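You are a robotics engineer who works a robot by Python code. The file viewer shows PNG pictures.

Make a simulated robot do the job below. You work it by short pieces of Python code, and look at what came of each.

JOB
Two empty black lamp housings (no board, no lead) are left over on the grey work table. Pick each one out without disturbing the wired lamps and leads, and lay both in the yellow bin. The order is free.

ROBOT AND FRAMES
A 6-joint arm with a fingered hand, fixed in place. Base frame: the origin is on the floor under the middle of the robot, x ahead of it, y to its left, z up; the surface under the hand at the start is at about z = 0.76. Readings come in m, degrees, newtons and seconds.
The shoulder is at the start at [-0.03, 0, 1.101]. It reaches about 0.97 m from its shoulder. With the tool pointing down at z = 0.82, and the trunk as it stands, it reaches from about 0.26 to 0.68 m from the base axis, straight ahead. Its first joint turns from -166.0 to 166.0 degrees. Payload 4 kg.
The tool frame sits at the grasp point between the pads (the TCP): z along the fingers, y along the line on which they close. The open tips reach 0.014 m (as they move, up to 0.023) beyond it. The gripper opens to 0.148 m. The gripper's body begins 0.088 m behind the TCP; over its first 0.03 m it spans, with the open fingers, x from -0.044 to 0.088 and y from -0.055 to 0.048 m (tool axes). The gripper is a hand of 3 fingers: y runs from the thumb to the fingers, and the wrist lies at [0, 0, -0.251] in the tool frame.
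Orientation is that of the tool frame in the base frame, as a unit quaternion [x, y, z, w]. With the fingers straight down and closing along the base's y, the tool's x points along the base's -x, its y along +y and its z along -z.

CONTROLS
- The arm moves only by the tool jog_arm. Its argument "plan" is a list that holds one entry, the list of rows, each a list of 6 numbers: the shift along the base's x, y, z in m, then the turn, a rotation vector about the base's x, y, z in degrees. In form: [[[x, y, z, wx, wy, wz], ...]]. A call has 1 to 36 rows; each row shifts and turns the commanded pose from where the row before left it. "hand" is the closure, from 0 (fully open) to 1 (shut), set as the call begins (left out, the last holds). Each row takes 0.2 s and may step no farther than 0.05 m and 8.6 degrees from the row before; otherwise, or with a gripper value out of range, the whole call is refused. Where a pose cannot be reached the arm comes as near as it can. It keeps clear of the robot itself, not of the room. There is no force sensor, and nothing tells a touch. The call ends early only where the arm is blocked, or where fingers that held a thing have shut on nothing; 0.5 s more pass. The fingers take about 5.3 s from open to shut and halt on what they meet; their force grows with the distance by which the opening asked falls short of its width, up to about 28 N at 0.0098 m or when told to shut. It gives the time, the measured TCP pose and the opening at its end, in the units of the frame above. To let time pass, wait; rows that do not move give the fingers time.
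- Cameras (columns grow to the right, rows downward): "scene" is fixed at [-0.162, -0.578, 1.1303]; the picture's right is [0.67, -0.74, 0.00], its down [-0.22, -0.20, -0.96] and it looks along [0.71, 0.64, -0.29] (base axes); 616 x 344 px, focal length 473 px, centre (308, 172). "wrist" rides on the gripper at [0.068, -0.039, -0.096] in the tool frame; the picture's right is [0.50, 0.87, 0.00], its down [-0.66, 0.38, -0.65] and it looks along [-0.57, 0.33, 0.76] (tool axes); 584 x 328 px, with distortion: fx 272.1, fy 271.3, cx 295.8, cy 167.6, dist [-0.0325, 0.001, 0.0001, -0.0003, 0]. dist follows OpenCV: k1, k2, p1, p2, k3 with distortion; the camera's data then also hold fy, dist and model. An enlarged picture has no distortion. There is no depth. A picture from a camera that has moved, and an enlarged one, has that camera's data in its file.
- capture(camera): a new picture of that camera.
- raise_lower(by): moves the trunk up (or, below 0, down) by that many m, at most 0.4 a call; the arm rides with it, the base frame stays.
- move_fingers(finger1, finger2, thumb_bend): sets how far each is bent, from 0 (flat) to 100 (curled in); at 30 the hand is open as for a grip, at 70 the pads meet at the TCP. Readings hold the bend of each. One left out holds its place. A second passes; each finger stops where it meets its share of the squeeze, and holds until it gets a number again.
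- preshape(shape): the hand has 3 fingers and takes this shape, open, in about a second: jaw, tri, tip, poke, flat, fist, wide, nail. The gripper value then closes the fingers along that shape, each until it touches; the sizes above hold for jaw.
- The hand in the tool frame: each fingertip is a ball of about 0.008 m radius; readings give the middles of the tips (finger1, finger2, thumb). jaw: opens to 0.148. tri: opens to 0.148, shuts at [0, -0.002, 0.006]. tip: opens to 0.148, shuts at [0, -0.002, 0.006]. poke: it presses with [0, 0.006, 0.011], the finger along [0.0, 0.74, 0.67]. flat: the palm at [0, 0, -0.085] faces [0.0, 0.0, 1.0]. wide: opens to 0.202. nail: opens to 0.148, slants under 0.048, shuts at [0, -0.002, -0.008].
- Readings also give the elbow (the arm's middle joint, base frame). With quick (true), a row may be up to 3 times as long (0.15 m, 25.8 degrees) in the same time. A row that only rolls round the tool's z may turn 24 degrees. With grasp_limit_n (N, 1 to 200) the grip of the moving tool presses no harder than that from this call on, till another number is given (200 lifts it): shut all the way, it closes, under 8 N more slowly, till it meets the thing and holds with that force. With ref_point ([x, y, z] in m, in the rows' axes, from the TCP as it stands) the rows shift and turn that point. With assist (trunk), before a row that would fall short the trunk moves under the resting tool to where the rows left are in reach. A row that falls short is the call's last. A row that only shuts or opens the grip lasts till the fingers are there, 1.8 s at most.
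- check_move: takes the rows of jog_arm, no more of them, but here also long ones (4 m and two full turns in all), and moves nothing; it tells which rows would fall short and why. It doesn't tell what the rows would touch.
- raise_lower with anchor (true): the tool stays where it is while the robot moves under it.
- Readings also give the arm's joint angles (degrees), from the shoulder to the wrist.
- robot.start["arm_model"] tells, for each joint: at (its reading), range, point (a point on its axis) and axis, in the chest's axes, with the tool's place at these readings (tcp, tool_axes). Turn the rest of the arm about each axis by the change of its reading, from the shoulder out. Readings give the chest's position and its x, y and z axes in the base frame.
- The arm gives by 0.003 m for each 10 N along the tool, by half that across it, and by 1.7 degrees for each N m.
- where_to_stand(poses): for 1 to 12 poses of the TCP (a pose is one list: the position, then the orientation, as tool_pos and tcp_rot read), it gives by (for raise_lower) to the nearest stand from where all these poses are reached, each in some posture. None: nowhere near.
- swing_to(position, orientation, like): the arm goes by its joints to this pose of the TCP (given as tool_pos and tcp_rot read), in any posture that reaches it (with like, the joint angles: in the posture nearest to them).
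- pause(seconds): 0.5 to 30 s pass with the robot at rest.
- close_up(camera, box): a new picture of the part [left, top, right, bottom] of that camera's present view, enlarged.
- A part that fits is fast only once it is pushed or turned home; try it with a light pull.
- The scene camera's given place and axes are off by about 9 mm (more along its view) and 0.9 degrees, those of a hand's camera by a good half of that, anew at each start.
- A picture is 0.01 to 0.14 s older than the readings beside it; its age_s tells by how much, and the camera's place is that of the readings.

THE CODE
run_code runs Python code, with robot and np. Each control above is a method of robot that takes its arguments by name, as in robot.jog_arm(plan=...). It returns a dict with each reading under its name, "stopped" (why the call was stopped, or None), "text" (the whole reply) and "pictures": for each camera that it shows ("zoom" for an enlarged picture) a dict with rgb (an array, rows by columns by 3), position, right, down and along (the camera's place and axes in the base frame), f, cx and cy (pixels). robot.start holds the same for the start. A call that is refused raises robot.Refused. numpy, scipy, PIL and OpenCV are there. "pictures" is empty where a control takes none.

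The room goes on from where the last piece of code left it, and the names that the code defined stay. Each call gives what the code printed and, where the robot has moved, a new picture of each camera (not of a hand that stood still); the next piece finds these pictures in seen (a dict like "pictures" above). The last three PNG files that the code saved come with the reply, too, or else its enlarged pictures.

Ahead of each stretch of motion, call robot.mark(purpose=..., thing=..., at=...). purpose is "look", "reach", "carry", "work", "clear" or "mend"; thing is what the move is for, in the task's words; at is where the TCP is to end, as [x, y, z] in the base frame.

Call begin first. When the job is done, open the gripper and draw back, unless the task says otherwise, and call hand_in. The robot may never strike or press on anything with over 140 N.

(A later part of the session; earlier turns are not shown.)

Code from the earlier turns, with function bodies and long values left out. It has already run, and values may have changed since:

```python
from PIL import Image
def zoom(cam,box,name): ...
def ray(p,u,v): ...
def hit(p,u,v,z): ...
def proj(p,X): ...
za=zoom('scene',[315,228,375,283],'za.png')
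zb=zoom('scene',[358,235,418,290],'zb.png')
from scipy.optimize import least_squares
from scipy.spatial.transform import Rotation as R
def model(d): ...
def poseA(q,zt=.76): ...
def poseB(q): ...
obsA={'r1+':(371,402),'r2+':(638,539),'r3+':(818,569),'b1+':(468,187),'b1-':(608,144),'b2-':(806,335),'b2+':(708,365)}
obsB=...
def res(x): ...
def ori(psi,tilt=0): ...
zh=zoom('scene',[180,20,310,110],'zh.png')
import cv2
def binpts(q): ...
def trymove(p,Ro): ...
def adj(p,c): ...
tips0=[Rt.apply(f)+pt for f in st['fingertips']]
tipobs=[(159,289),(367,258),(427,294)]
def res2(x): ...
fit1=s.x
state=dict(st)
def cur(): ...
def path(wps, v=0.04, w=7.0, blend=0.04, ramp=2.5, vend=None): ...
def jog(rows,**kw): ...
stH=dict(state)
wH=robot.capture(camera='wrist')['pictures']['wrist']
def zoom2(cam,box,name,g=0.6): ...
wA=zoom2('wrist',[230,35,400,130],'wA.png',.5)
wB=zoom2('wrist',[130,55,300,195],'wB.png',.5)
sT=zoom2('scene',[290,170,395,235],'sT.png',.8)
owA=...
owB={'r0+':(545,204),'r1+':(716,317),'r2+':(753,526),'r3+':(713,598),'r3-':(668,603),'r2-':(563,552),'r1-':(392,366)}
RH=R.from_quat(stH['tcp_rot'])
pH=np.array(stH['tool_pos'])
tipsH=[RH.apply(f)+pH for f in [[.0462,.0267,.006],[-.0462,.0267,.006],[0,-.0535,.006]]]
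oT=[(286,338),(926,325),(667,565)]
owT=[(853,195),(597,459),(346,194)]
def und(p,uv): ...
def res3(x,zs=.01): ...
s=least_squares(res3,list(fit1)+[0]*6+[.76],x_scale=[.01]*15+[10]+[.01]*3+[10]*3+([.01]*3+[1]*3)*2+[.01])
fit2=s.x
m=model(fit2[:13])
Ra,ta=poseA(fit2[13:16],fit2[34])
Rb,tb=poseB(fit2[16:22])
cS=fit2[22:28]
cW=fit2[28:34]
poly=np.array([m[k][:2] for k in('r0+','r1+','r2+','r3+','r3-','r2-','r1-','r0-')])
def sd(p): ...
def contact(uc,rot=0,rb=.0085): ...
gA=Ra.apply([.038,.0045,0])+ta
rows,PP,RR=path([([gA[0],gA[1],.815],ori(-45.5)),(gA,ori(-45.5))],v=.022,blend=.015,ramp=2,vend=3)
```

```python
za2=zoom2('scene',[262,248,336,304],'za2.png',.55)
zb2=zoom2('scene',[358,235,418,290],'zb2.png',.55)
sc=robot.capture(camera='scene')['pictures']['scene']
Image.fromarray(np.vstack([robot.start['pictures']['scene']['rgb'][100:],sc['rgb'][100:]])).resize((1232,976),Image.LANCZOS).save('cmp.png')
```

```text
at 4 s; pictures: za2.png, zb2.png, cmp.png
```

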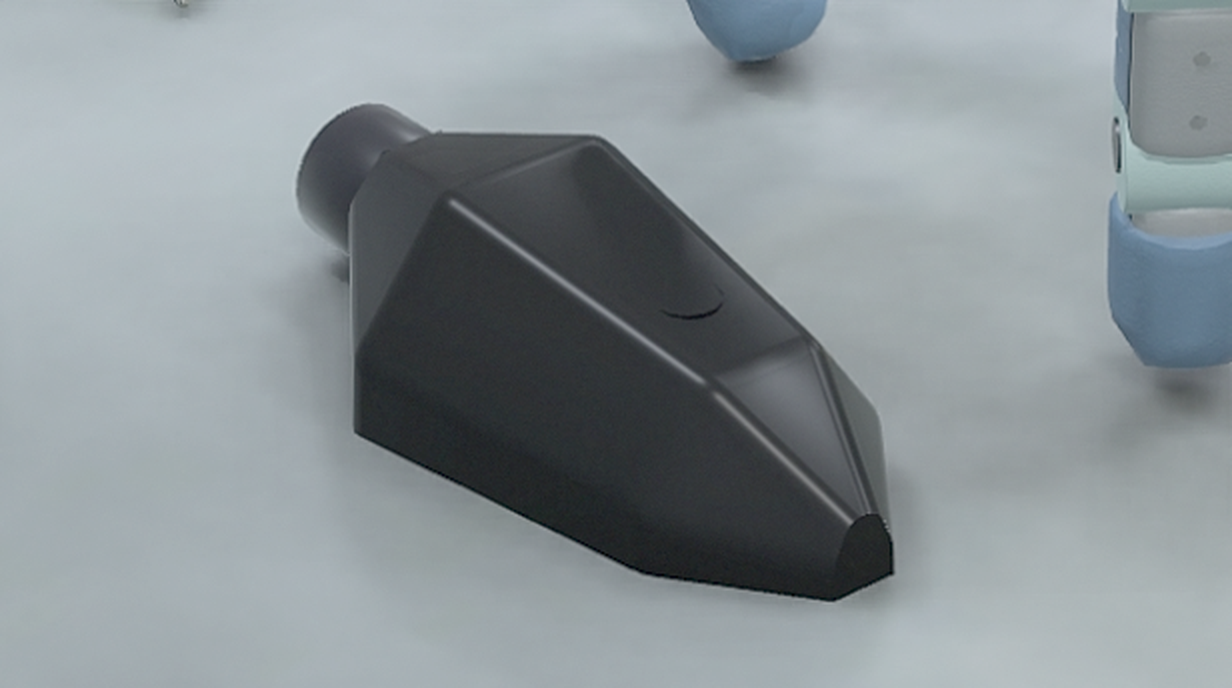

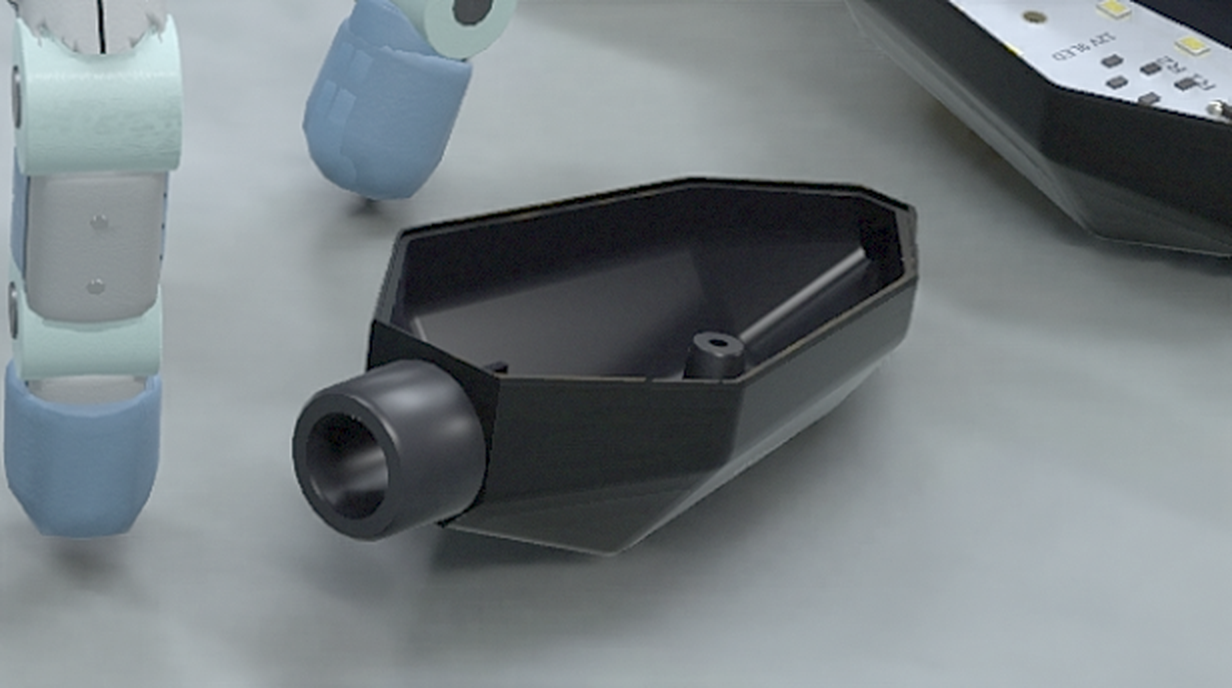

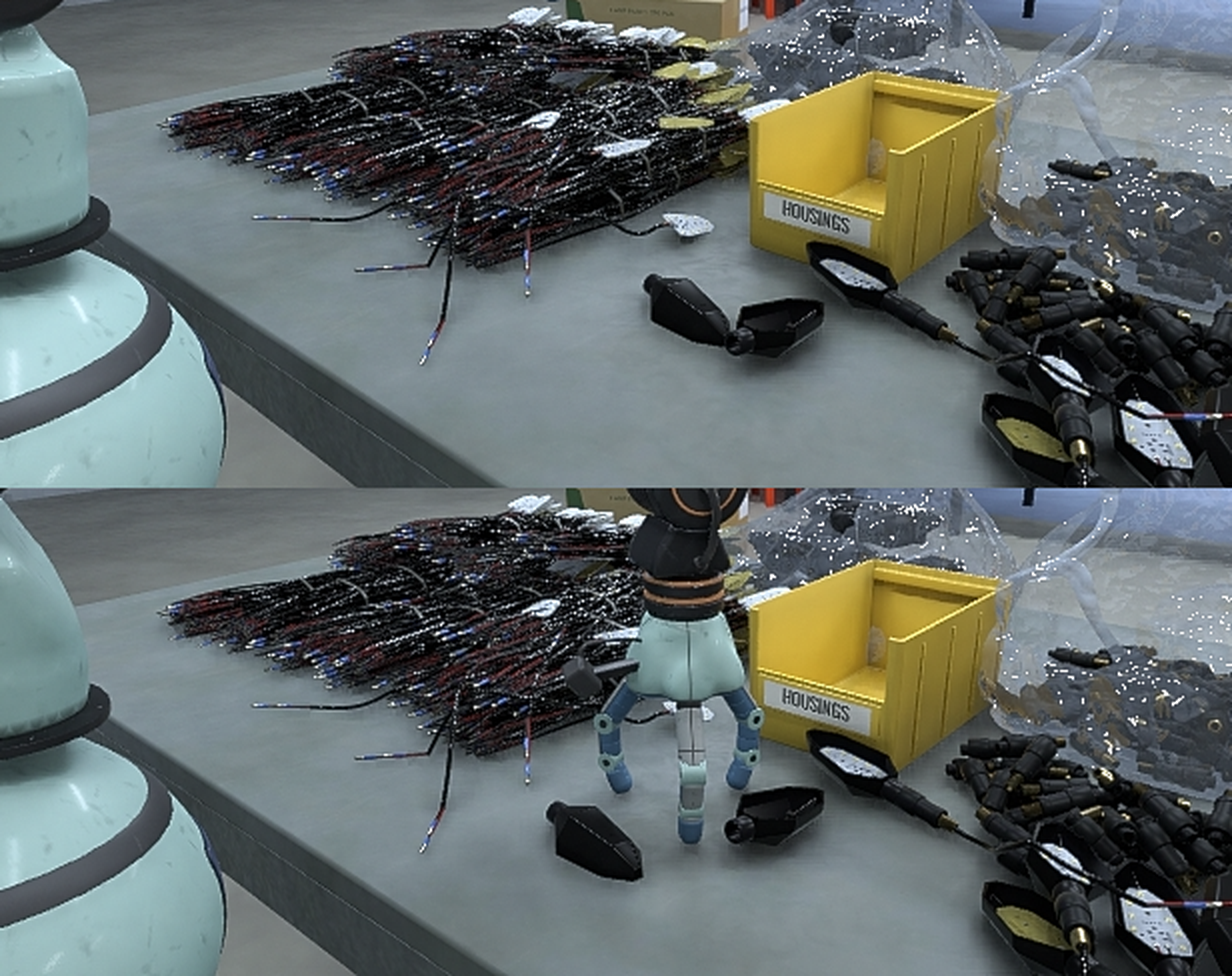

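```python
oA2={'r1+':(356,432),'r2+':(645,574),'r3+':(835,601),'r3-':(894,573),'b1+':(448,197),'b1-':(598,137),'b2-':(812,338),'b2+':(710,385)}
zt=fit2[34]
def rA(q):
    Ra,ta=poseA(q,zt);return np.concatenate([proj(adj(za2,cS),Ra.apply(m[k])+ta)-np.array(uv)/2 for k,uv in oA2.items()])
s=least_squares(rA,[.3,-.12,-105],x_scale=[.01,.01,10]);print(s.x,s.fun)
qA=s.x;Ra,ta=poseA(qA,zt)
gA=Ra.apply([.0395,.006,0])+ta;gA[2]=.7752;psiA=qA[2]+60;print(gA,psiA)
print('lead tips',hit(adj(sc,cS),264,248,.762),hit(adj(sc,cS),211,282,.762))
p0,_=cur()
rows,PP,RR=path([([p0[0],p0[1],.835],ori(-45.5)),([gA[0],gA[1],.835],ori(psiA)),(gA,ori(psiA))],v=.028,blend=.022,ramp=2,vend=3)
print(PP);print(robot.check_move(plan=[rows])['text'])
```

```text
[  0.2938  -0.1123 -99.2029] [-0.6788  0.9955  0.5466  0.29    0.561  -0.2122 -1.3263  1.0806  0.1133
 -2.4915 -0.7136 -1.1612  0.6252  1.4833  0.8057 -0.4352]
[ 0.2816 -0.1504  0.7752] -39.20288211099506
lead tips [ 0.3251 -0.0369  0.762 ] [ 0.201  -0.0582  0.762 ]
[[ 0.3794 -0.1599  0.7762]
 [ 0.3794 -0.1599  0.7861]
 [ 0.3794 -0.1599  0.8084]
 [ 0.3723 -0.1592  0.831 ]
 [ 0.3485 -0.1569  0.835 ]
 [ 0.3238 -0.1545  0.835 ]
 [ 0.2992 -0.1521  0.8348]
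 [ 0.2822 -0.1504  0.8197]
 [ 0.2816 -0.1504  0.7966]
 [ 0.2816 -0.1504  0.7818]
 [ 0.2816 -0.1504  0.7752]]
every row is in reach
fingertips at the last pose, as now bent (base frame): [[0.263, -0.1, 0.769], [0.334, -0.158, 0.769], [0.248, -0.192, 0.77]]
at 4 s; pictures: scene, wrist
```

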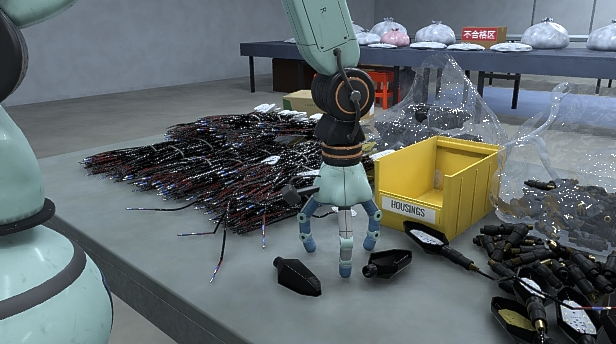

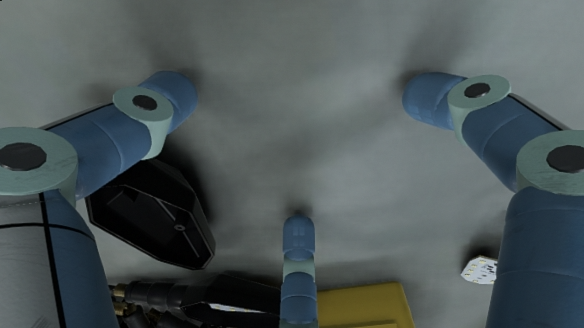

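```python
cmd=[np.array([.3791,-.1597,.776]),ori(-45.5)*RH.inv()*ori(-46)]
def cur(): return cmd[0].copy(),cmd[1]
def jog(rows,**kw):
    r=robot.jog_arm(plan=[rows],**kw);state.update(r);print(r['text'])
    for a in rows: cmd[0]=cmd[0]+a[:3];cmd[1]=R.from_rotvec(a[3:],degrees=True)*cmd[1]
    if r['stopped'] or np.linalg.norm(cmd[0]-r['tool_pos'])>.004:
        print('RESYNC',r['stopped'],cmd[0]);cmd[0]=np.array(r['tool_pos']);cmd[1]=R.from_quat(r['tcp_rot'])
    return r
p0,_=cur()
robot.mark(purpose='mend',thing='empty black lamp housing (face down), which has shifted',at=list(map(float,gA)))
rows,PP,RR=path([([p0[0]-.006,p0[1]+.001,.83],ori(-45)),([gA[0],gA[1],.83],ori(psiA)),(gA,ori(psiA))],v=.028,blend=.022,ramp=2,vend=3)
r=jog(rows)
s1=zoom2('scene',[240,225,360,315],'s1.png',.7)
```

```text
time: 6.6
tool_pos: [0.2815, -0.151, 0.7762]
tcp_rot: [0.337, 0.941, 0.001, 0.001]
finger_gap: 0.0913
shape: jaw
bend: [45.0, 45.0, 45.0]
fingertips: [[0.0458, 0.0276, 0.006], [-0.0453, 0.0265, 0.0068], [-0.0002, -0.0541, 0.0059]]
joint angles: [25.5, 31.6, 0.0, 133.8, 30.7, 7.7, -106.2]
elbow: [0.2193, -0.098, 1.3676]
joints allow a turn about the tool's z of: [280.0, -70.0]
trunk travel left (down, up): [-0.252, 0.065]
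chest position: [-0.0604, -0.0003, 1.1049]
chest axes: [[0.9883, 0.0, -0.1526], [0.0, 1.0, 0.0], [0.1526, 0.0, 0.9883]]
at 7 s; pictures: scene, wrist, s1.png
```

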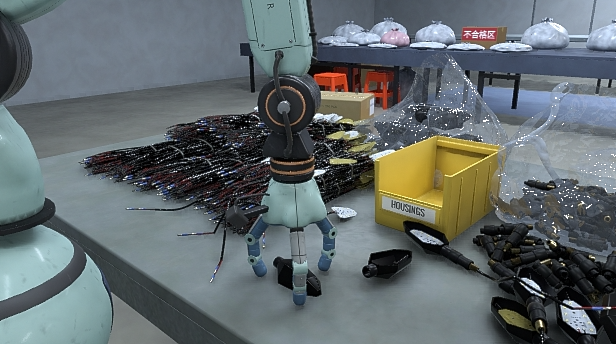

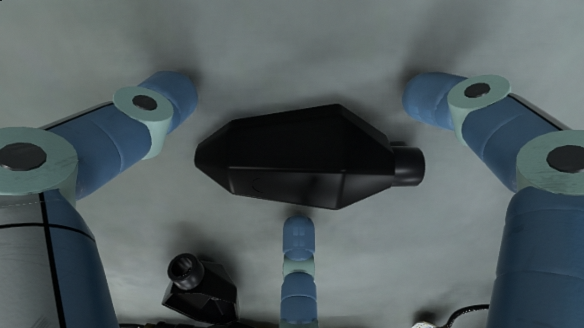

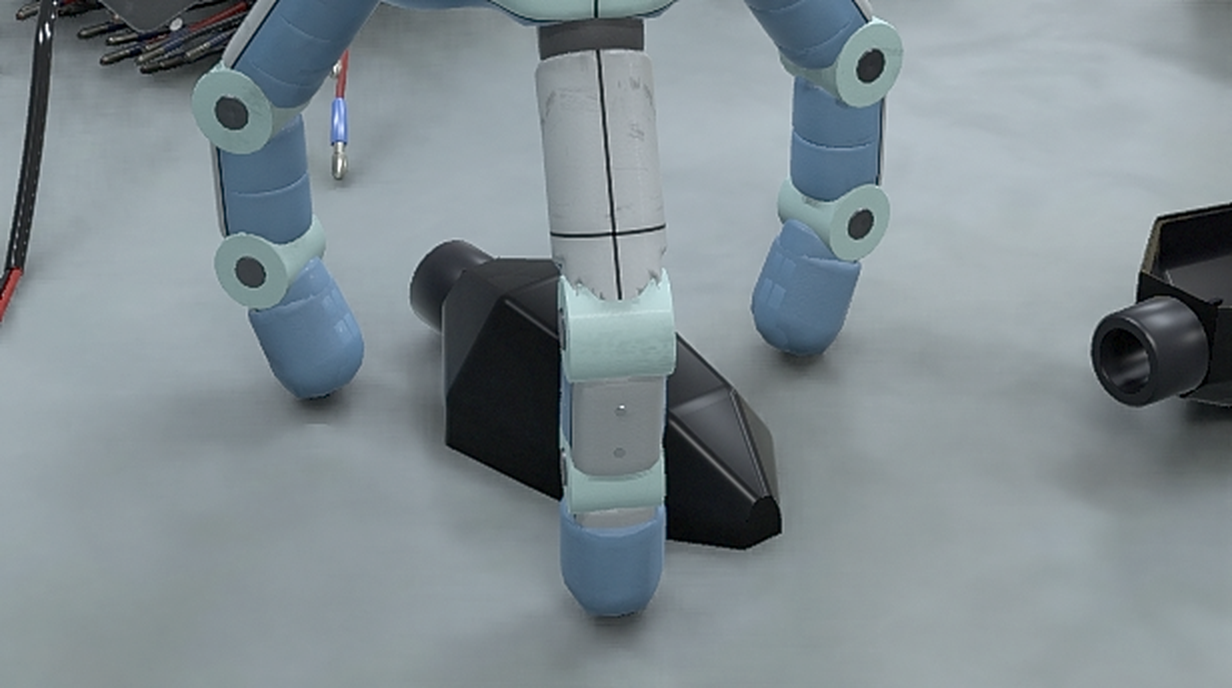

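```python
robot.mark(purpose='reach',thing='empty black lamp housing (face down)',at=[float(gA[0]),float(gA[1]),.7745])
r=jog([[0,0,-.0008,0,0,0]]+[[0]*6]*6,hand=1.0,grasp_limit_n=10)
s1=zoom2('scene',[240,225,360,315],'s1.png',.7)
```

```text
time: 10.0
tool_pos: [0.2813, -0.1495, 0.7747]
tcp_rot: [0.338, 0.941, 0.001, 0.001]
finger_gap: 0.0516
shape: jaw
bend: [57.0, 55.0, 57.0]
fingertips: [[0.028, 0.0164, 0.0044], [-0.031, 0.017, 0.0057], [0.0002, -0.0289, 0.0042]]
joint angles: [25.2, 31.7, 0.0, 133.9, 31.0, 7.4, -106.3]
elbow: [0.2206, -0.0978, 1.3648]
joints allow a turn about the tool's z of: [280.0, -70.0]
trunk travel left (down, up): [-0.252, 0.065]
chest position: [-0.0606, -0.0002, 1.1049]
chest axes: [[0.9883, 0.0, -0.1524], [0.0, 1.0, 0.0], [0.1524, 0.0, 0.9883]]
at 10 s; pictures: scene, wrist, s1.png
```

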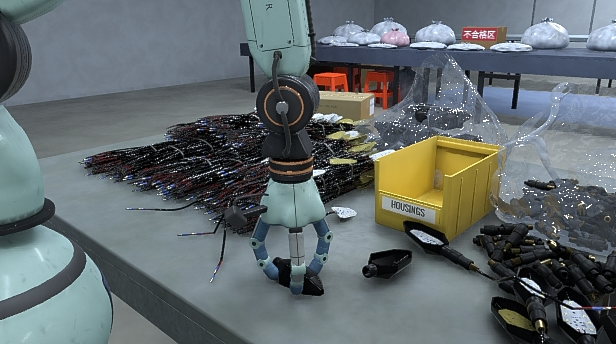

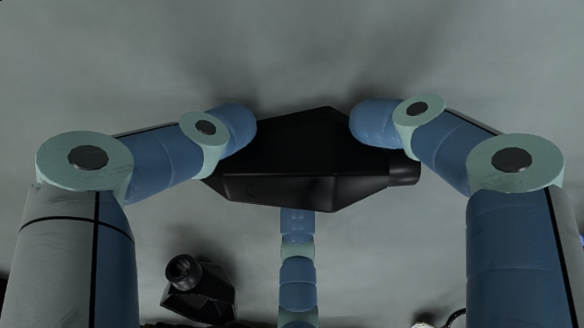

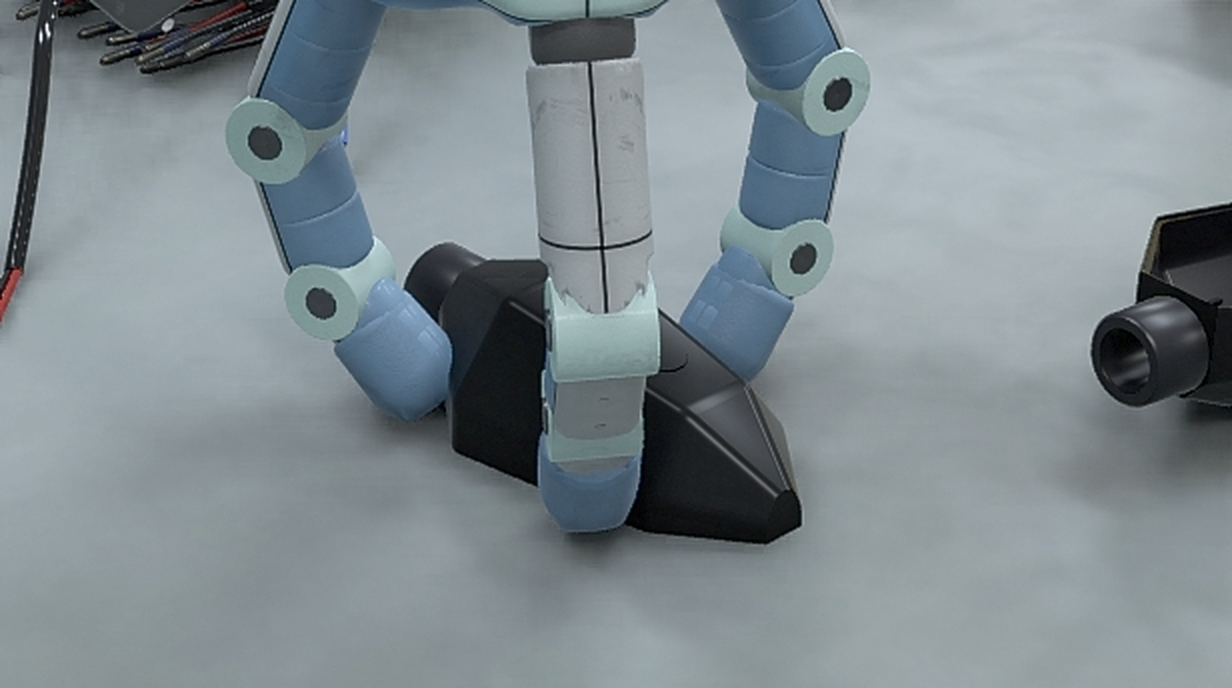

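```python
zbin=zoom2('scene',[365,128,510,248],'bin.png',.9)
```

```text
at 10 s; pictures: bin.png
```

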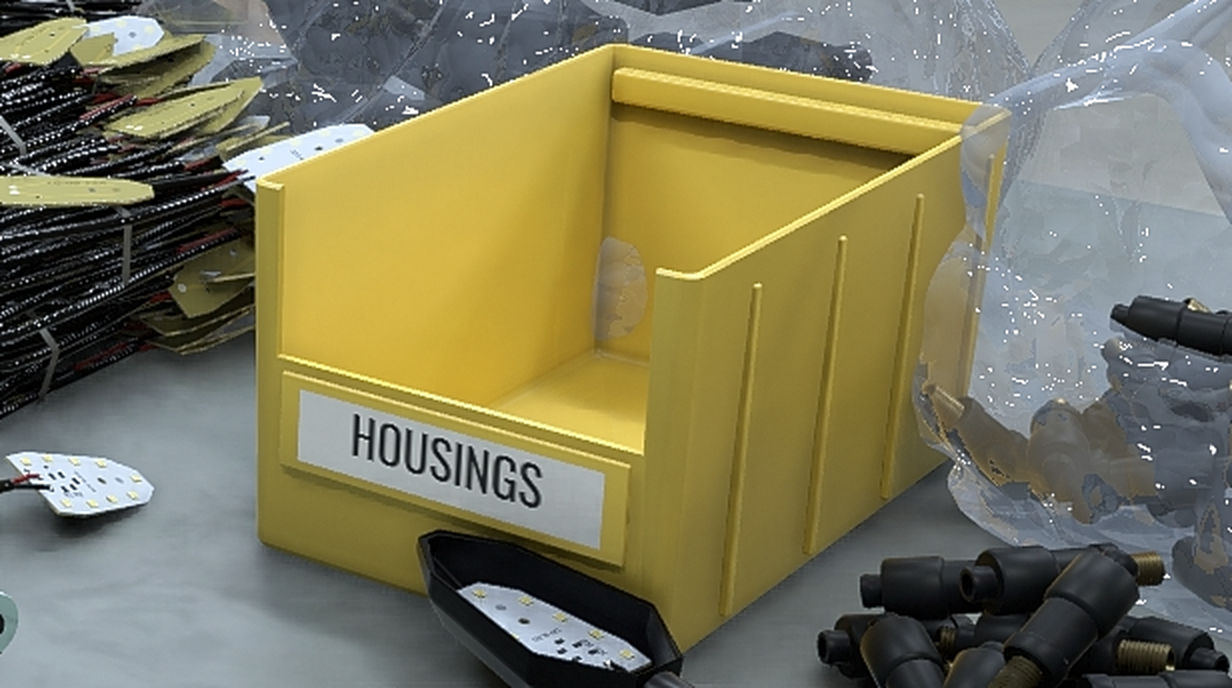

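```python
def binpts(q):
    x,y,yaw,W,L,H,Hl,pw,fl=q;Rz=R.from_euler('z',yaw,degrees=True);o=np.array([x,y,zt])
    P={'FLb':[0.001,W/2-.001,0],'FLt':[0.001,W/2-.001,H],'FRt':[0.001,-W/2+.001,H],'BRt':[L-.001,-W/2+.001,H],'BLt':[L-.001,W/2-.001,H],'lipL':[0,W/2-pw,Hl],'lipR':[0,-W/2+pw,Hl],'pR':[0,-W/2+pw,H],'pL':[0,W/2-pw,H],'BLf':[L-.004,W/2-.004,fl]}
    return {k:Rz.apply(v)+o for k,v in P.items()}
ob={'FLb':(259,542),'FLt':(257,181),'FRt':(697,279),'BRt':(1012,110),'BLt':(612,43),'lipL':(277,357),'lipR':(643,455),'pR':(656,272),'pL':(277,187),'BLf':(597,352)}
obw={'FLb':(774,414),'lipL':(791,530),'lipR':(513,571)}
def rb(q):
    b=binpts(q)
    return np.concatenate([proj(adj(zbin,cS),b[k])-np.array(v)/2 for k,v in ob.items()]+[proj(adj(wH,cW),b[k])-und(wH,np.array(v)/2) for k,v in obw.items()])
s=least_squares(rb,[.545,-.18,0,.145,.24,.12,.064,.012,.003]);print(s.x,s.fun);qbin=s.x
for k,v in binpts(qbin).items(): print(k,v)
```

```text
[ 0.5305 -0.186   0.023   0.1472  0.234   0.1239  0.0683  0.0107  0.0046] [-5.8265  1.6056  1.6008  0.0309 -1.0817 -1.2868 -1.0466  0.8681  2.1768
  1.9904  0.4859 -0.4531  1.2042 -0.2344  2.3997 -0.9125  3.7056  0.2368
 -0.1343 -0.0103  1.1882 -4.3192  1.5176 -0.3767  1.6574 -1.0967]
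FLb [ 0.5315 -0.1134  0.7601]
FLt [ 0.5315 -0.1134  0.8839]
FRt [ 0.5315 -0.2586  0.8839]
BRt [ 0.7635 -0.2585  0.8839]
BLt [ 0.7635 -0.1133  0.8839]
lipL [ 0.5305 -0.1231  0.8283]
lipR [ 0.5305 -0.2489  0.8283]
pR [ 0.5305 -0.2489  0.8839]
pL [ 0.5305 -0.1231  0.8839]
BLf [ 0.7605 -0.1163  0.7646]
at 10 s; pictures: none, as the robot has not moved
```

```python
def binpts(q):
    x,y,yaw,W,L,H,Hl,pw,fl,tp=q;Rz=R.from_euler('z',yaw,degrees=True);o=np.array([x,y,zt]);tl=tp*(1-Hl/H)
    P={'FLb':[0.001+tp,W/2-.001-tp,0],'FLt':[0.001,W/2-.001,H],'FRt':[0.001,-W/2+.001,H],'BRt':[L-.001,-W/2+.001,H],'BLt':[L-.001,W/2-.001,H],'lipL':[tl,W/2-pw-tl,Hl],'lipR':[tl,-W/2+pw+tl,Hl],'pR':[0,-W/2+pw,H],'pL':[0,W/2-pw,H],'BLf':[L-.004-tp,W/2-.004-tp,fl]}
    return {k:Rz.apply(v)+o for k,v in P.items()}
s=least_squares(rb,list(qbin[:9])+[.002]);print(s.x,s.fun);qbin=s.x
plA=np.array([.695,-.195,.787])
robot.mark(purpose='carry',thing='empty black lamp housing (face down) to the yellow bin',at=list(map(float,plA)))
r=jog([[0,0,.006,0,0,0],[0,0,.012,0,0,0],[.002,0,.016,0,0,0],[.004,-.001,.012,0,0,0]])
s1=zoom2('scene',[240,195,360,285],'s1.png',.7)
```

```text
[ 0.5289 -0.1858  0.0275  0.1496  0.2353  0.1241  0.0682  0.0108  0.0062
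  0.0038] [-0.713   1.5339 -1.689  -0.2812 -0.7208 -0.7534  0.2769  0.7501  0.3081
  1.3828  1.1932 -0.3287 -0.063  -0.6526  2.5612 -0.4243  0.5205 -0.0491
  0.3303  0.0253 -1.1058 -2.475   0.9947 -0.2389  2.6112 -1.1671]
time: 11.3
tool_pos: [0.2877, -0.1514, 0.821]
tcp_rot: [0.338, 0.941, 0.002, 0.0]
finger_gap: 0.0499
shape: jaw
bend: [58.0, 55.0, 58.0]
fingertips: [[0.0275, 0.016, 0.005], [-0.0319, 0.0174, 0.0062], [0.0001, -0.0281, 0.0052]]
joint angles: [25.6, 24.1, 0.0, 133.9, 16.0, 14.5, -91.4]
elbow: [0.1879, -0.0792, 1.3965]
joints allow a turn about the tool's z of: [260.0, -80.0]
trunk travel left (down, up): [-0.252, 0.065]
chest position: [-0.0605, -0.0002, 1.1049]
chest axes: [[0.9883, 0.0, -0.1525], [0.0, 1.0, 0.0], [0.1525, 0.0, 0.9883]]
at 11 s; pictures: scene, wrist, s1.png
```

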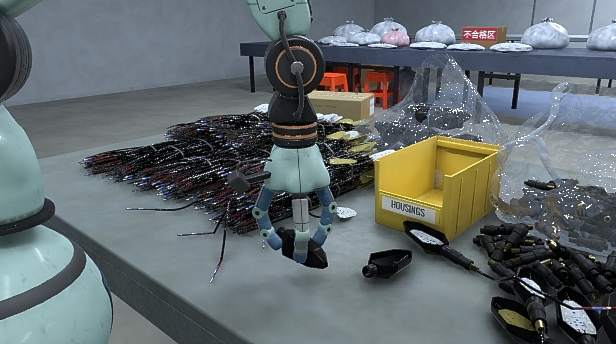

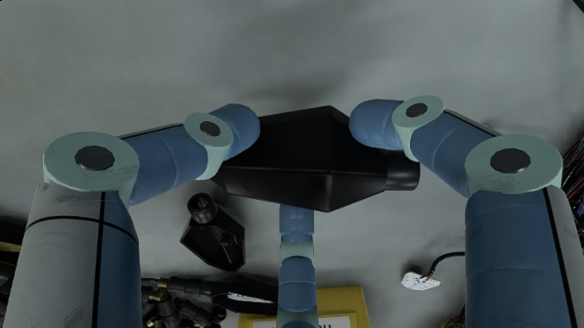

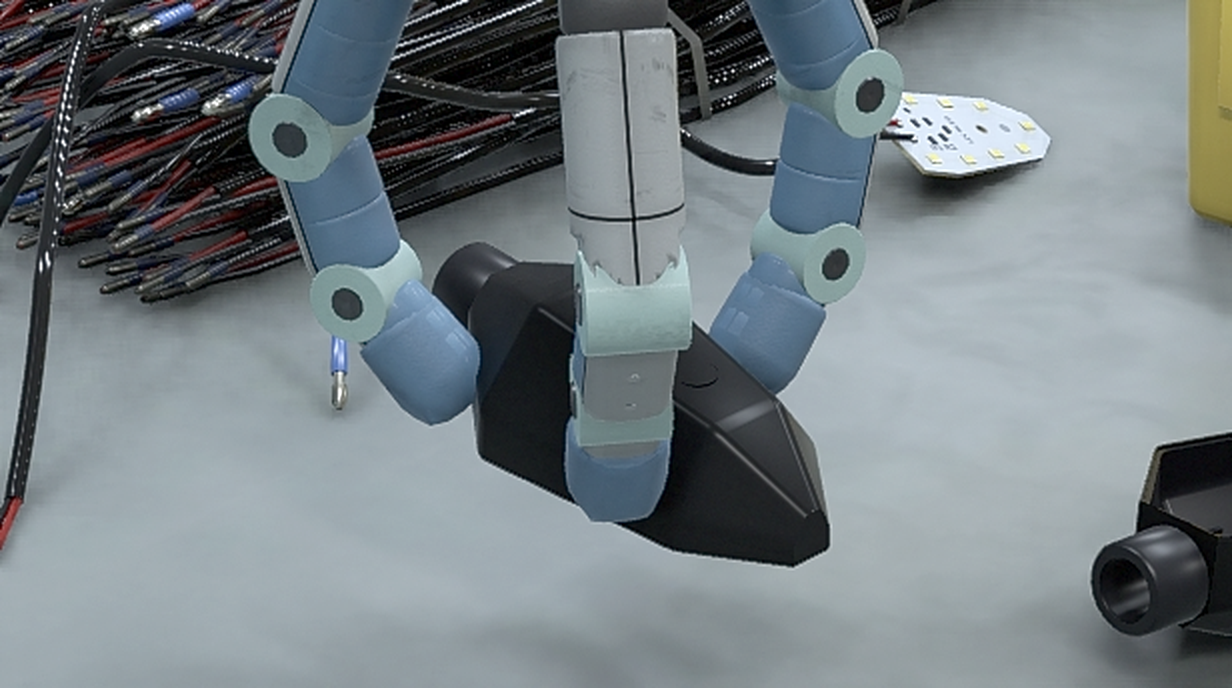

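```python
a=zoom2('scene',[270,215,340,275],'a.png',.5)
r=robot.pause(seconds=0.5);print(r['time'],r['finger_gap'],r['fingertips'])
b=zoom2('scene',[270,215,340,275],'b.png',.5)
wg=zoom2('wrist',[190,85,430,225],'c.png',.5)
ga=cv2.cvtColor(a['rgb'],cv2.COLOR_RGB2GRAY).astype('float32');gb=cv2.cvtColor(b['rgb'],cv2.COLOR_RGB2GRAY).astype('float32')
print(cv2.phaseCorrelate(ga[200:330,310:460],gb[200:330,310:460]))
```

```text
11.8 0.0491 [[0.0275, 0.016, 0.005], [-0.0309, 0.0177, 0.0059], [0.0001, -0.0281, 0.0052]]
((-0.14046207281856482, 2.027722001932574), 1.0488237555233049)
at 12 s; pictures: scene, wrist, a.png, b.png, c.png
```

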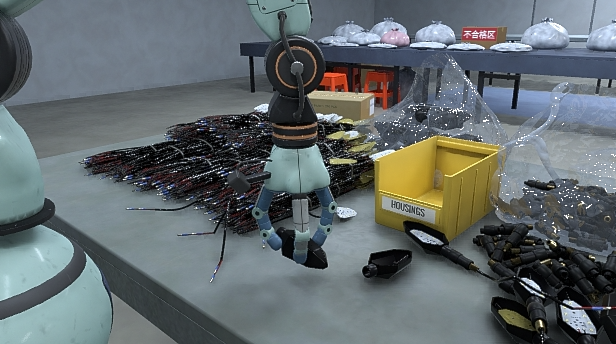

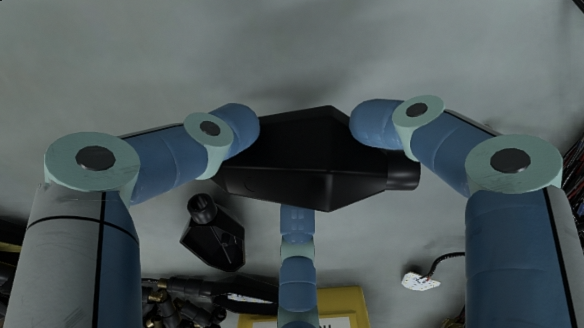

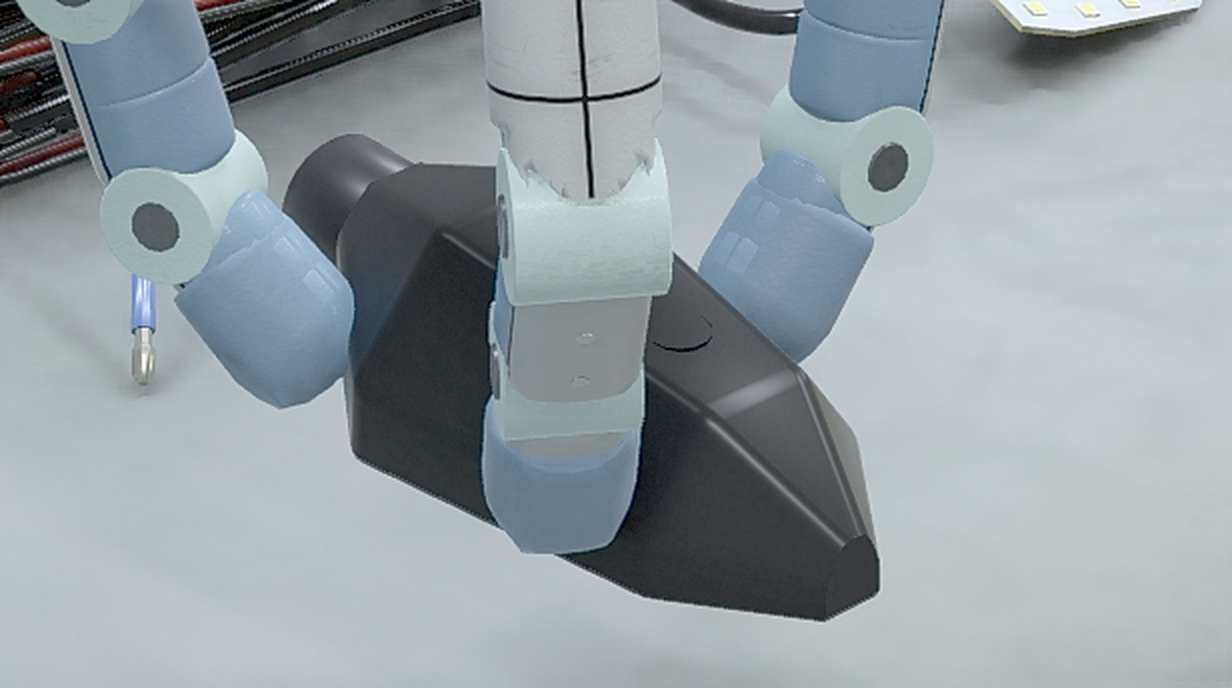

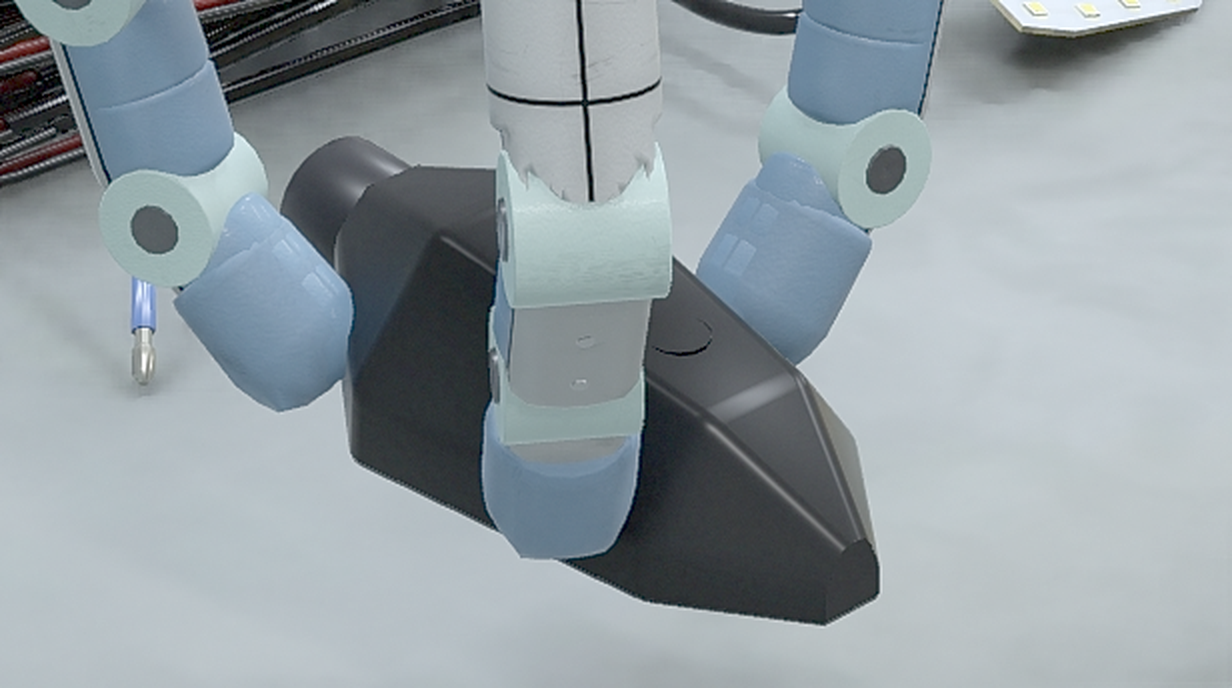

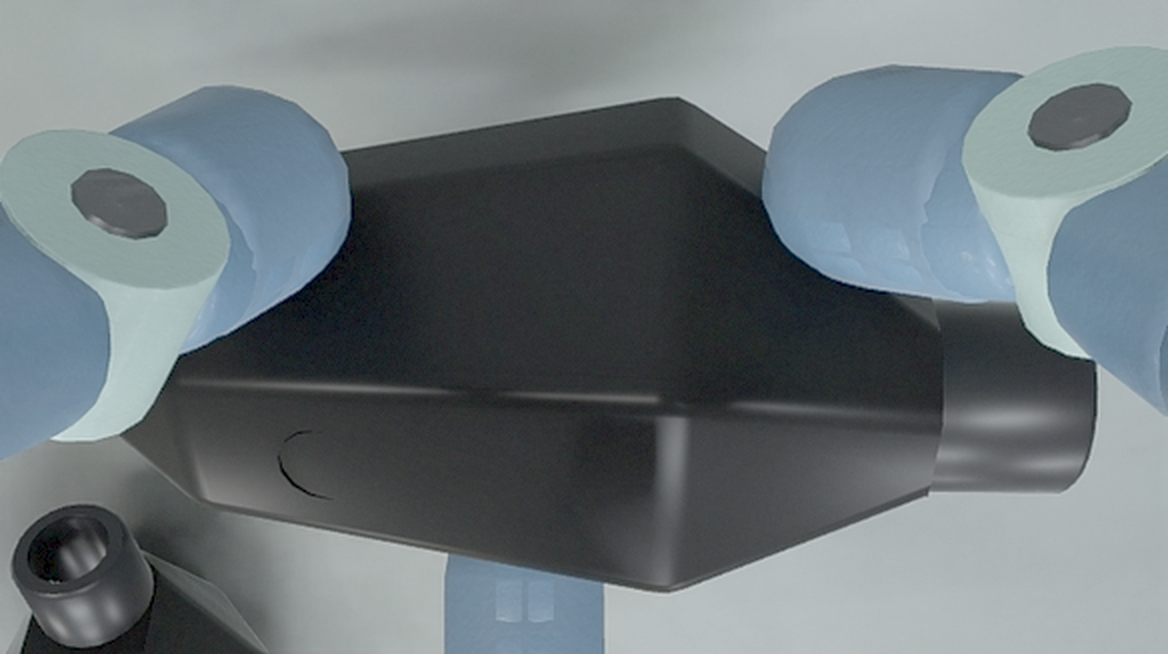

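```python
state.update(r)
oS={'r1+':(352,460),'r2+':(645,601),'r3+':(825,626),'r3-':(879,596),'b1+':(441,233),'b2-':(800,375),'b2+':(706,415)}
oW={'r1+':(678,96),'b1+':(670,410),'b2+':(180,382),'b2-':(205,500),'b1-':(667,591)}
def pose6(q): return R.from_euler('ZYX',q[3:6],degrees=True),np.array(q[:3])
def rh(q):
    Ra,ta=pose6(q)
    return np.concatenate([proj(adj(b,cS),Ra.apply(m[k])+ta)-np.array(v)/2 for k,v in oS.items()]+[(proj(adj(wg,cW),Ra.apply(m[k])+ta)-np.array(v)/2)/3 for k,v in oW.items()])
s=least_squares(rh,[.3,-.11,.81,-96,0,180],x_scale=[.01]*3+[10]*3);print(s.x,s.fun)
Ro,to=pose6(s.x);Rc=R.from_quat(state['tcp_rot']);pc=np.array(state['tool_pos'])
mm=dict(m);mm['n+']=np.array([-.014,.009,-.011]);mm['n-']=np.array([-.014,-.009,-.011])
inh={k:Rc.inv().apply(Ro.apply(v)+to-pc) for k,v in mm.items()}
for psi in(0,-60):
    O=ori(psi,12);P=O.apply(np.array(list(inh.values())))
    print(psi,P.min(0),P.max(0),'tilt',np.degrees(np.arccos(-(O*Rc.inv()*Ro).apply([0,0,1])[2])),O.apply(state['fingertips'])[:,2]-.009)
preA=[.665,-.177,.925]
rows,PP,RR=path([([.44,-.17,.94],ori(-20,3)),([.58,-.177,.94],ori(-3,10)),(preA,ori(0,12))],v=.04,blend=.05,ramp=3,vend=3)
print(PP);print(robot.check_move(plan=[rows+[[.015,0,-.07,0,0,0]]*2])['text'])
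```

```text
[  0.2977  -0.116    0.808  -95.9462   4.7408 182.3552] [-0.8744  1.388  -0.5902 -1.0498  0.7886 -1.7124 -1.59    0.5245 -0.5611
  1.1643 -0.7148  1.3245  0.6884  3.1168  0.0411  1.1619  1.6455  2.1515
 -2.5371  3.1775 -0.7628  3.1565  1.104   2.5133]
0 [-0.029  -0.0407 -0.0202] [0.0406 0.0492 0.0138] tilt 12.468059554930544 [-0.0196 -0.0083 -0.0141]
-60 [-0.0199 -0.0497 -0.0237] [0.0362 0.0455 0.0162] tilt 16.34916353369225 [-0.0139 -0.0084 -0.0192]
[[ 0.2876 -0.1514  0.8204]
 [ 0.2958 -0.1524  0.8268]
 [ 0.3143 -0.1546  0.8414]
 [ 0.3431 -0.1581  0.8639]
 [ 0.3739 -0.1619  0.8881]
 [ 0.4048 -0.1657  0.9122]
 [ 0.4391 -0.1691  0.931 ]
 [ 0.4773 -0.1718  0.9395]
 [ 0.5166 -0.1738  0.94  ]
 [ 0.5559 -0.1756  0.9394]
 [ 0.5951 -0.1767  0.9363]
 [ 0.6314 -0.177   0.9309]
 [ 0.6547 -0.177   0.9268]
 [ 0.665  -0.177   0.925 ]]
every row is in reach
fingertips at the last pose, as now bent (base frame): [[0.67, -0.16, 0.775], [0.727, -0.16, 0.786], [0.696, -0.204, 0.78]]
at 12 s; pictures: scene, wrist
```

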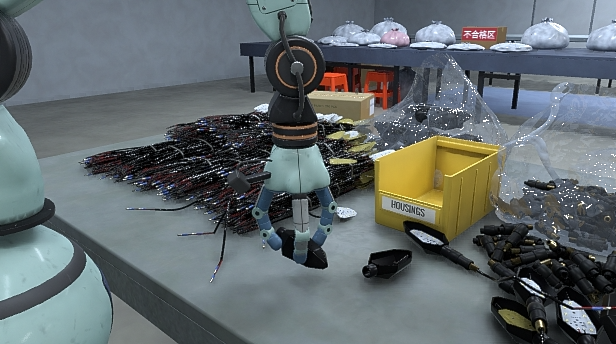

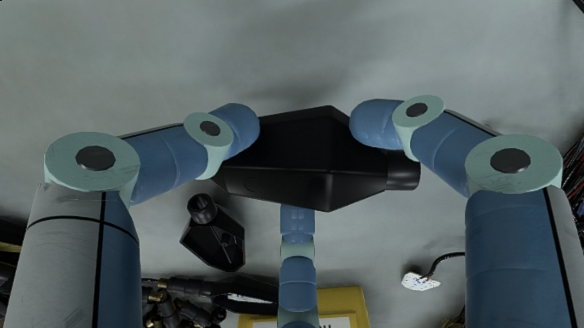

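```python
plA=np.array([.693,-.178,.787]);preA=[.668,-.178,.92]
robot.mark(purpose='carry',thing='empty black lamp housing (face down) to the yellow bin',at=list(map(float,plA)))
rows,PP,RR=path([([.44,-.17,.94],ori(-20,3)),([.60,-.178,.94],ori(-2,9)),(preA,ori(0,10))],v=.038,blend=.05,ramp=3,vend=3)
r=jog(rows)
s1=zoom2('scene',[350,70,520,248],'s1.png',.9)
wP=robot.capture(camera='wrist')['pictures']['wrist']
def projd(p,X):
    r=np.array(X)-p['position'];a=r@p['along'];x=r@p['right']/a;y=r@p['down']/a;k=p['dist'];r2=x*x+y*y;g=1+k[0]*r2+k[1]*r2*r2
    return np.array([p['cx']+p['f']*x*g,p['cy']+p['fy']*y*g]),a
def overlay(wP,name):
    im=np.array(Image.fromarray(wP['rgb']).resize((1168,656),Image.LANCZOS));bp=binpts(qbin)
    for a_,b_ in(('FLt','BLt'),('BLt','BRt'),('BRt','FRt'),('BLt','BLf')):
        for t in np.linspace(0,1,25):
            uv,a=projd(adj(wP,cW),bp[a_]*(1-t)+bp[b_]*t)
            if a>.02: cv2.circle(im,(int(uv[0]*2),int(uv[1]*2)),2,(255,0,0),-1)
    Image.fromarray(im).save(name)
overlay(wP,'w.png')
```

```text
time: 15.2
tool_pos: [0.6671, -0.1786, 0.9209]
tcp_rot: [0.002, 0.996, -0.001, 0.088]
finger_gap: 0.0506
shape: jaw
bend: [57.0, 55.0, 57.0]
fingertips: [[0.0284, 0.0162, 0.0045], [-0.0294, 0.0183, 0.0055], [-0.0001, -0.028, 0.004]]
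joint angles: [15.5, 51.2, 0.0, 51.5, 5.7, 59.2, -107.5]
elbow: [0.3037, -0.0873, 1.2579]
joints allow a turn about the tool's z of: [280.0, -60.0]
trunk travel left (down, up): [-0.252, 0.065]
chest position: [-0.0606, -0.0002, 1.1049]
chest axes: [[0.9883, 0.0, -0.1524], [0.0, 1.0, 0.0], [0.1524, 0.0, 0.9883]]
at 15 s; pictures: scene, wrist, s1.png, w.png
```

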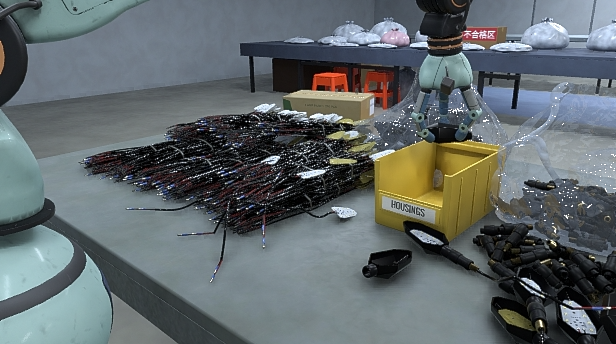

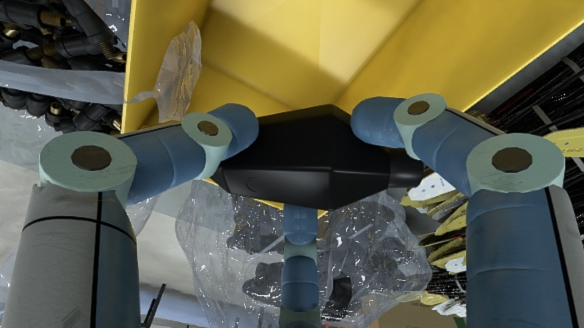

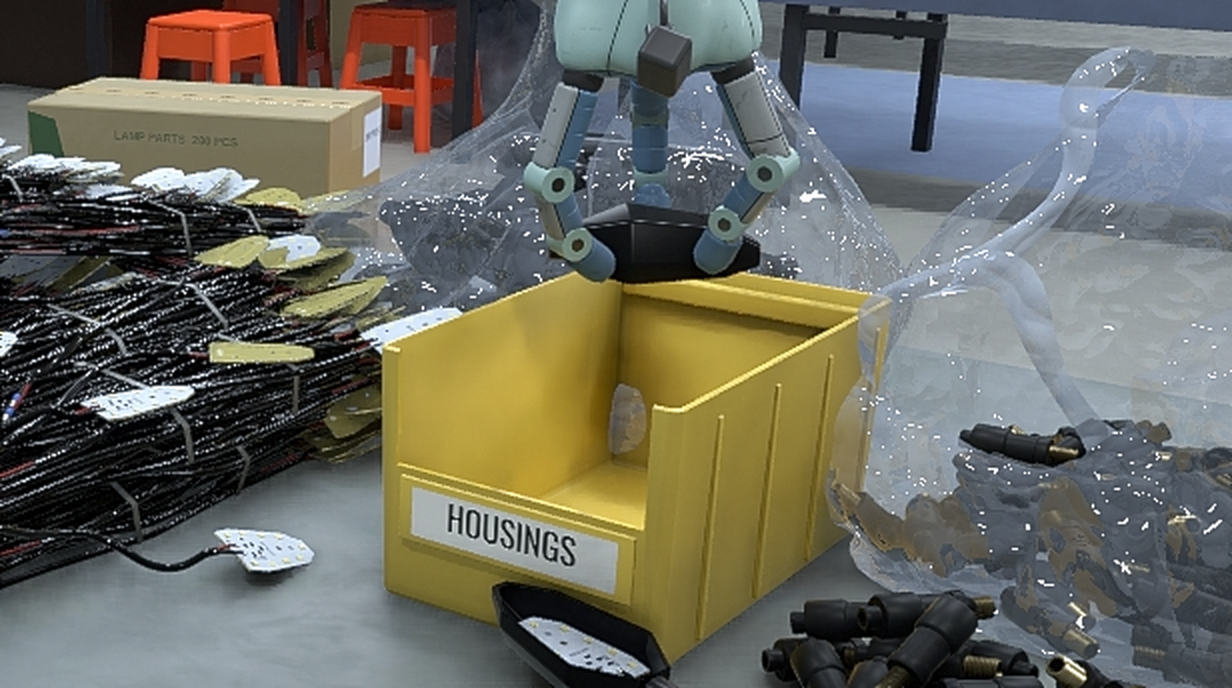

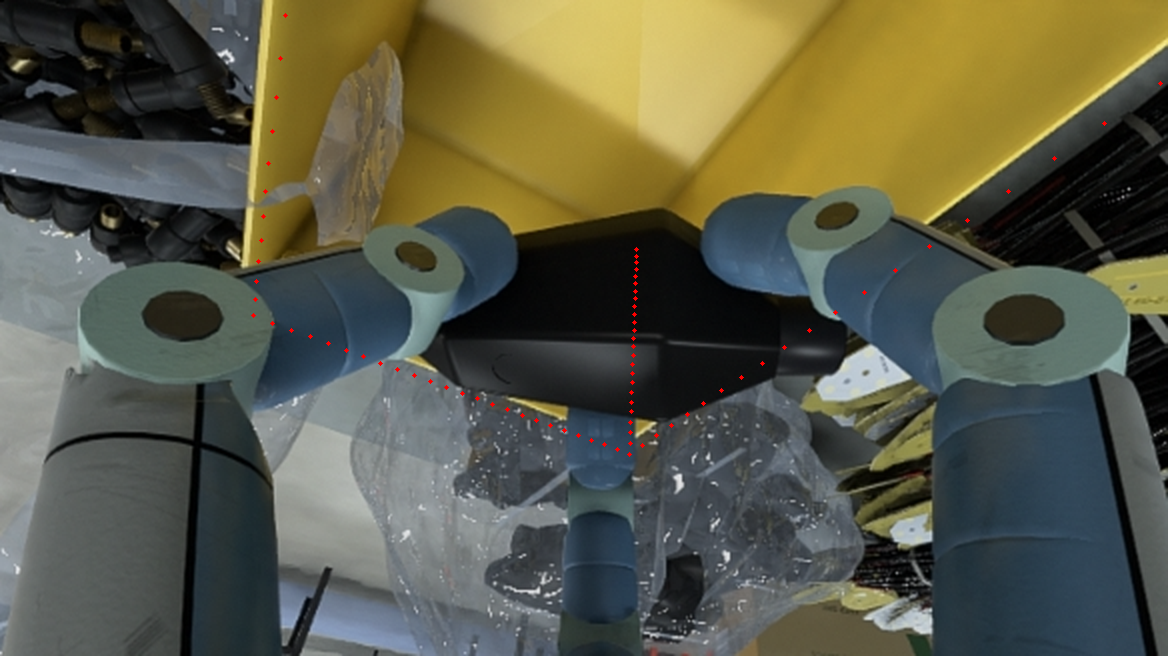

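```python
cWt=np.r_[RH.inv().apply(cW[:3]),RH.inv().apply(cW[3:])]
def wadj(p,q=None):
    Rc=R.from_quat(q or state['tcp_rot']);return adj(p,np.r_[Rc.apply(cWt[:3]),Rc.apply(cWt[3:])])
wp=wadj(wP);print(wp['position'])
def wh(u,v,z): return hit(wp,*und(wP,(u/2,v/2)),z)
for n,u,v,z in[('R out',264,5,.884),('R in',274,5,.884),('R out',242,262,.884),('R in',252,262,.884),('L out',1165,43,.884),('L out',932,222,.884),('back out',565,421,.884),('back out',420,369,.884),
  ('floor L',835,5,.765),('floor L',690,178,.765),('floor R',420,20,.765),('floor back',410,125,.765),('floor back',580,213,.765),('bag',400,100,.80),('bag',400,100,.82),('bag',385,45,.80)]:
    print(n,wh(u,v,z))
Rc=R.from_quat(state['tcp_rot']);pc=np.array(state['tool_pos'])
for f in state['fingertips']: print(2*proj(adj(s1,cS),Rc.apply(f)+pc))
# knuckle centres by two views
def tri(rs):
    A=sum(np.eye(3)-np.outer(d,d) for o,d in rs);bb=sum((np.eye(3)-np.outer(d,d))@o for o,d in rs);X=np.linalg.solve(A,bb);return X,[np.linalg.norm(np.cross(X-o,d)) for o,d in rs]
o,d=ray(wp,*und(wP,(182/2,315/2)));ot=Rc.inv().apply(o-pc);dt=Rc.inv().apply(d);print('thumb knuckle (tool)',ot+dt*(.0105-ot[0])/dt[0])
```

```text
[ 0.5903 -0.2151  0.9933]
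R out [ 0.6594 -0.2602  0.884 ]
R in [ 0.6584 -0.2584  0.884 ]
R out [ 0.7405 -0.2606  0.884 ]
R in [ 0.7387 -0.2579  0.884 ]
L out [ 0.5766 -0.1143  0.884 ]
L out [ 0.625  -0.1129  0.884 ]
back out [ 0.761  -0.1413  0.884 ]
back out [ 0.7617 -0.1997  0.884 ]
floor L [ 0.619  -0.1176  0.765 ]
floor L [ 0.7083 -0.1167  0.765 ]
floor R [ 0.7071 -0.2513  0.765 ]
floor back [ 0.7551 -0.2423  0.765 ]
floor back [ 0.7559 -0.1512  0.765 ]
bag [ 0.7216 -0.2443  0.8   ]
bag [ 0.708  -0.2413  0.82  ]
bag [ 0.704  -0.2544  0.8   ]
[600.4007 261.6758]
[653.7263 222.7615]
[713.9023 253.885 ]
thumb knuckle (tool) [ 0.0105 -0.0562 -0.0411]
at 15 s; pictures: none, as the robot has not moved
```

```python
plA=np.array([.691,-.1765,.786])
robot.mark(purpose='carry',thing='empty black lamp housing (face down) to the yellow bin',at=list(map(float,plA)))
rows,PP,RR=path([(plA,ori(0,10))],v=.026,ramp=2,vend=3.5)
r=jog(rows)
s1=zoom2('scene',[365,110,510,248],'s1.png',.9)
wP=robot.capture(camera='wrist')['pictures']['wrist'];Image.fromarray(wP['rgb']).resize((1168,656),Image.LANCZOS).save('w.png')
```

```text
time: 17.3
tool_pos: [0.6908, -0.1758, 0.7852]
tcp_rot: [0.002, 0.996, -0.001, 0.087]
finger_gap: 0.0496
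shape: jaw
bend: [57.0, 55.0, 58.0]
fingertips: [[0.0284, 0.0162, 0.0045], [-0.0298, 0.0174, 0.0055], [0.0, -0.0278, 0.0053]]
joint angles: [14.5, 68.2, 0.0, 39.4, 5.6, 54.3, -106.8]
elbow: [0.331, -0.0893, 1.1518]
joints allow a turn about the tool's z of: [280.0, -60.0]
trunk travel left (down, up): [-0.252, 0.065]
chest position: [-0.0605, -0.0002, 1.1049]
chest axes: [[0.9883, 0.0, -0.1525], [0.0, 1.0, 0.0], [0.1525, 0.0, 0.9883]]
at 17 s; pictures: scene, wrist, s1.png, w.png
```

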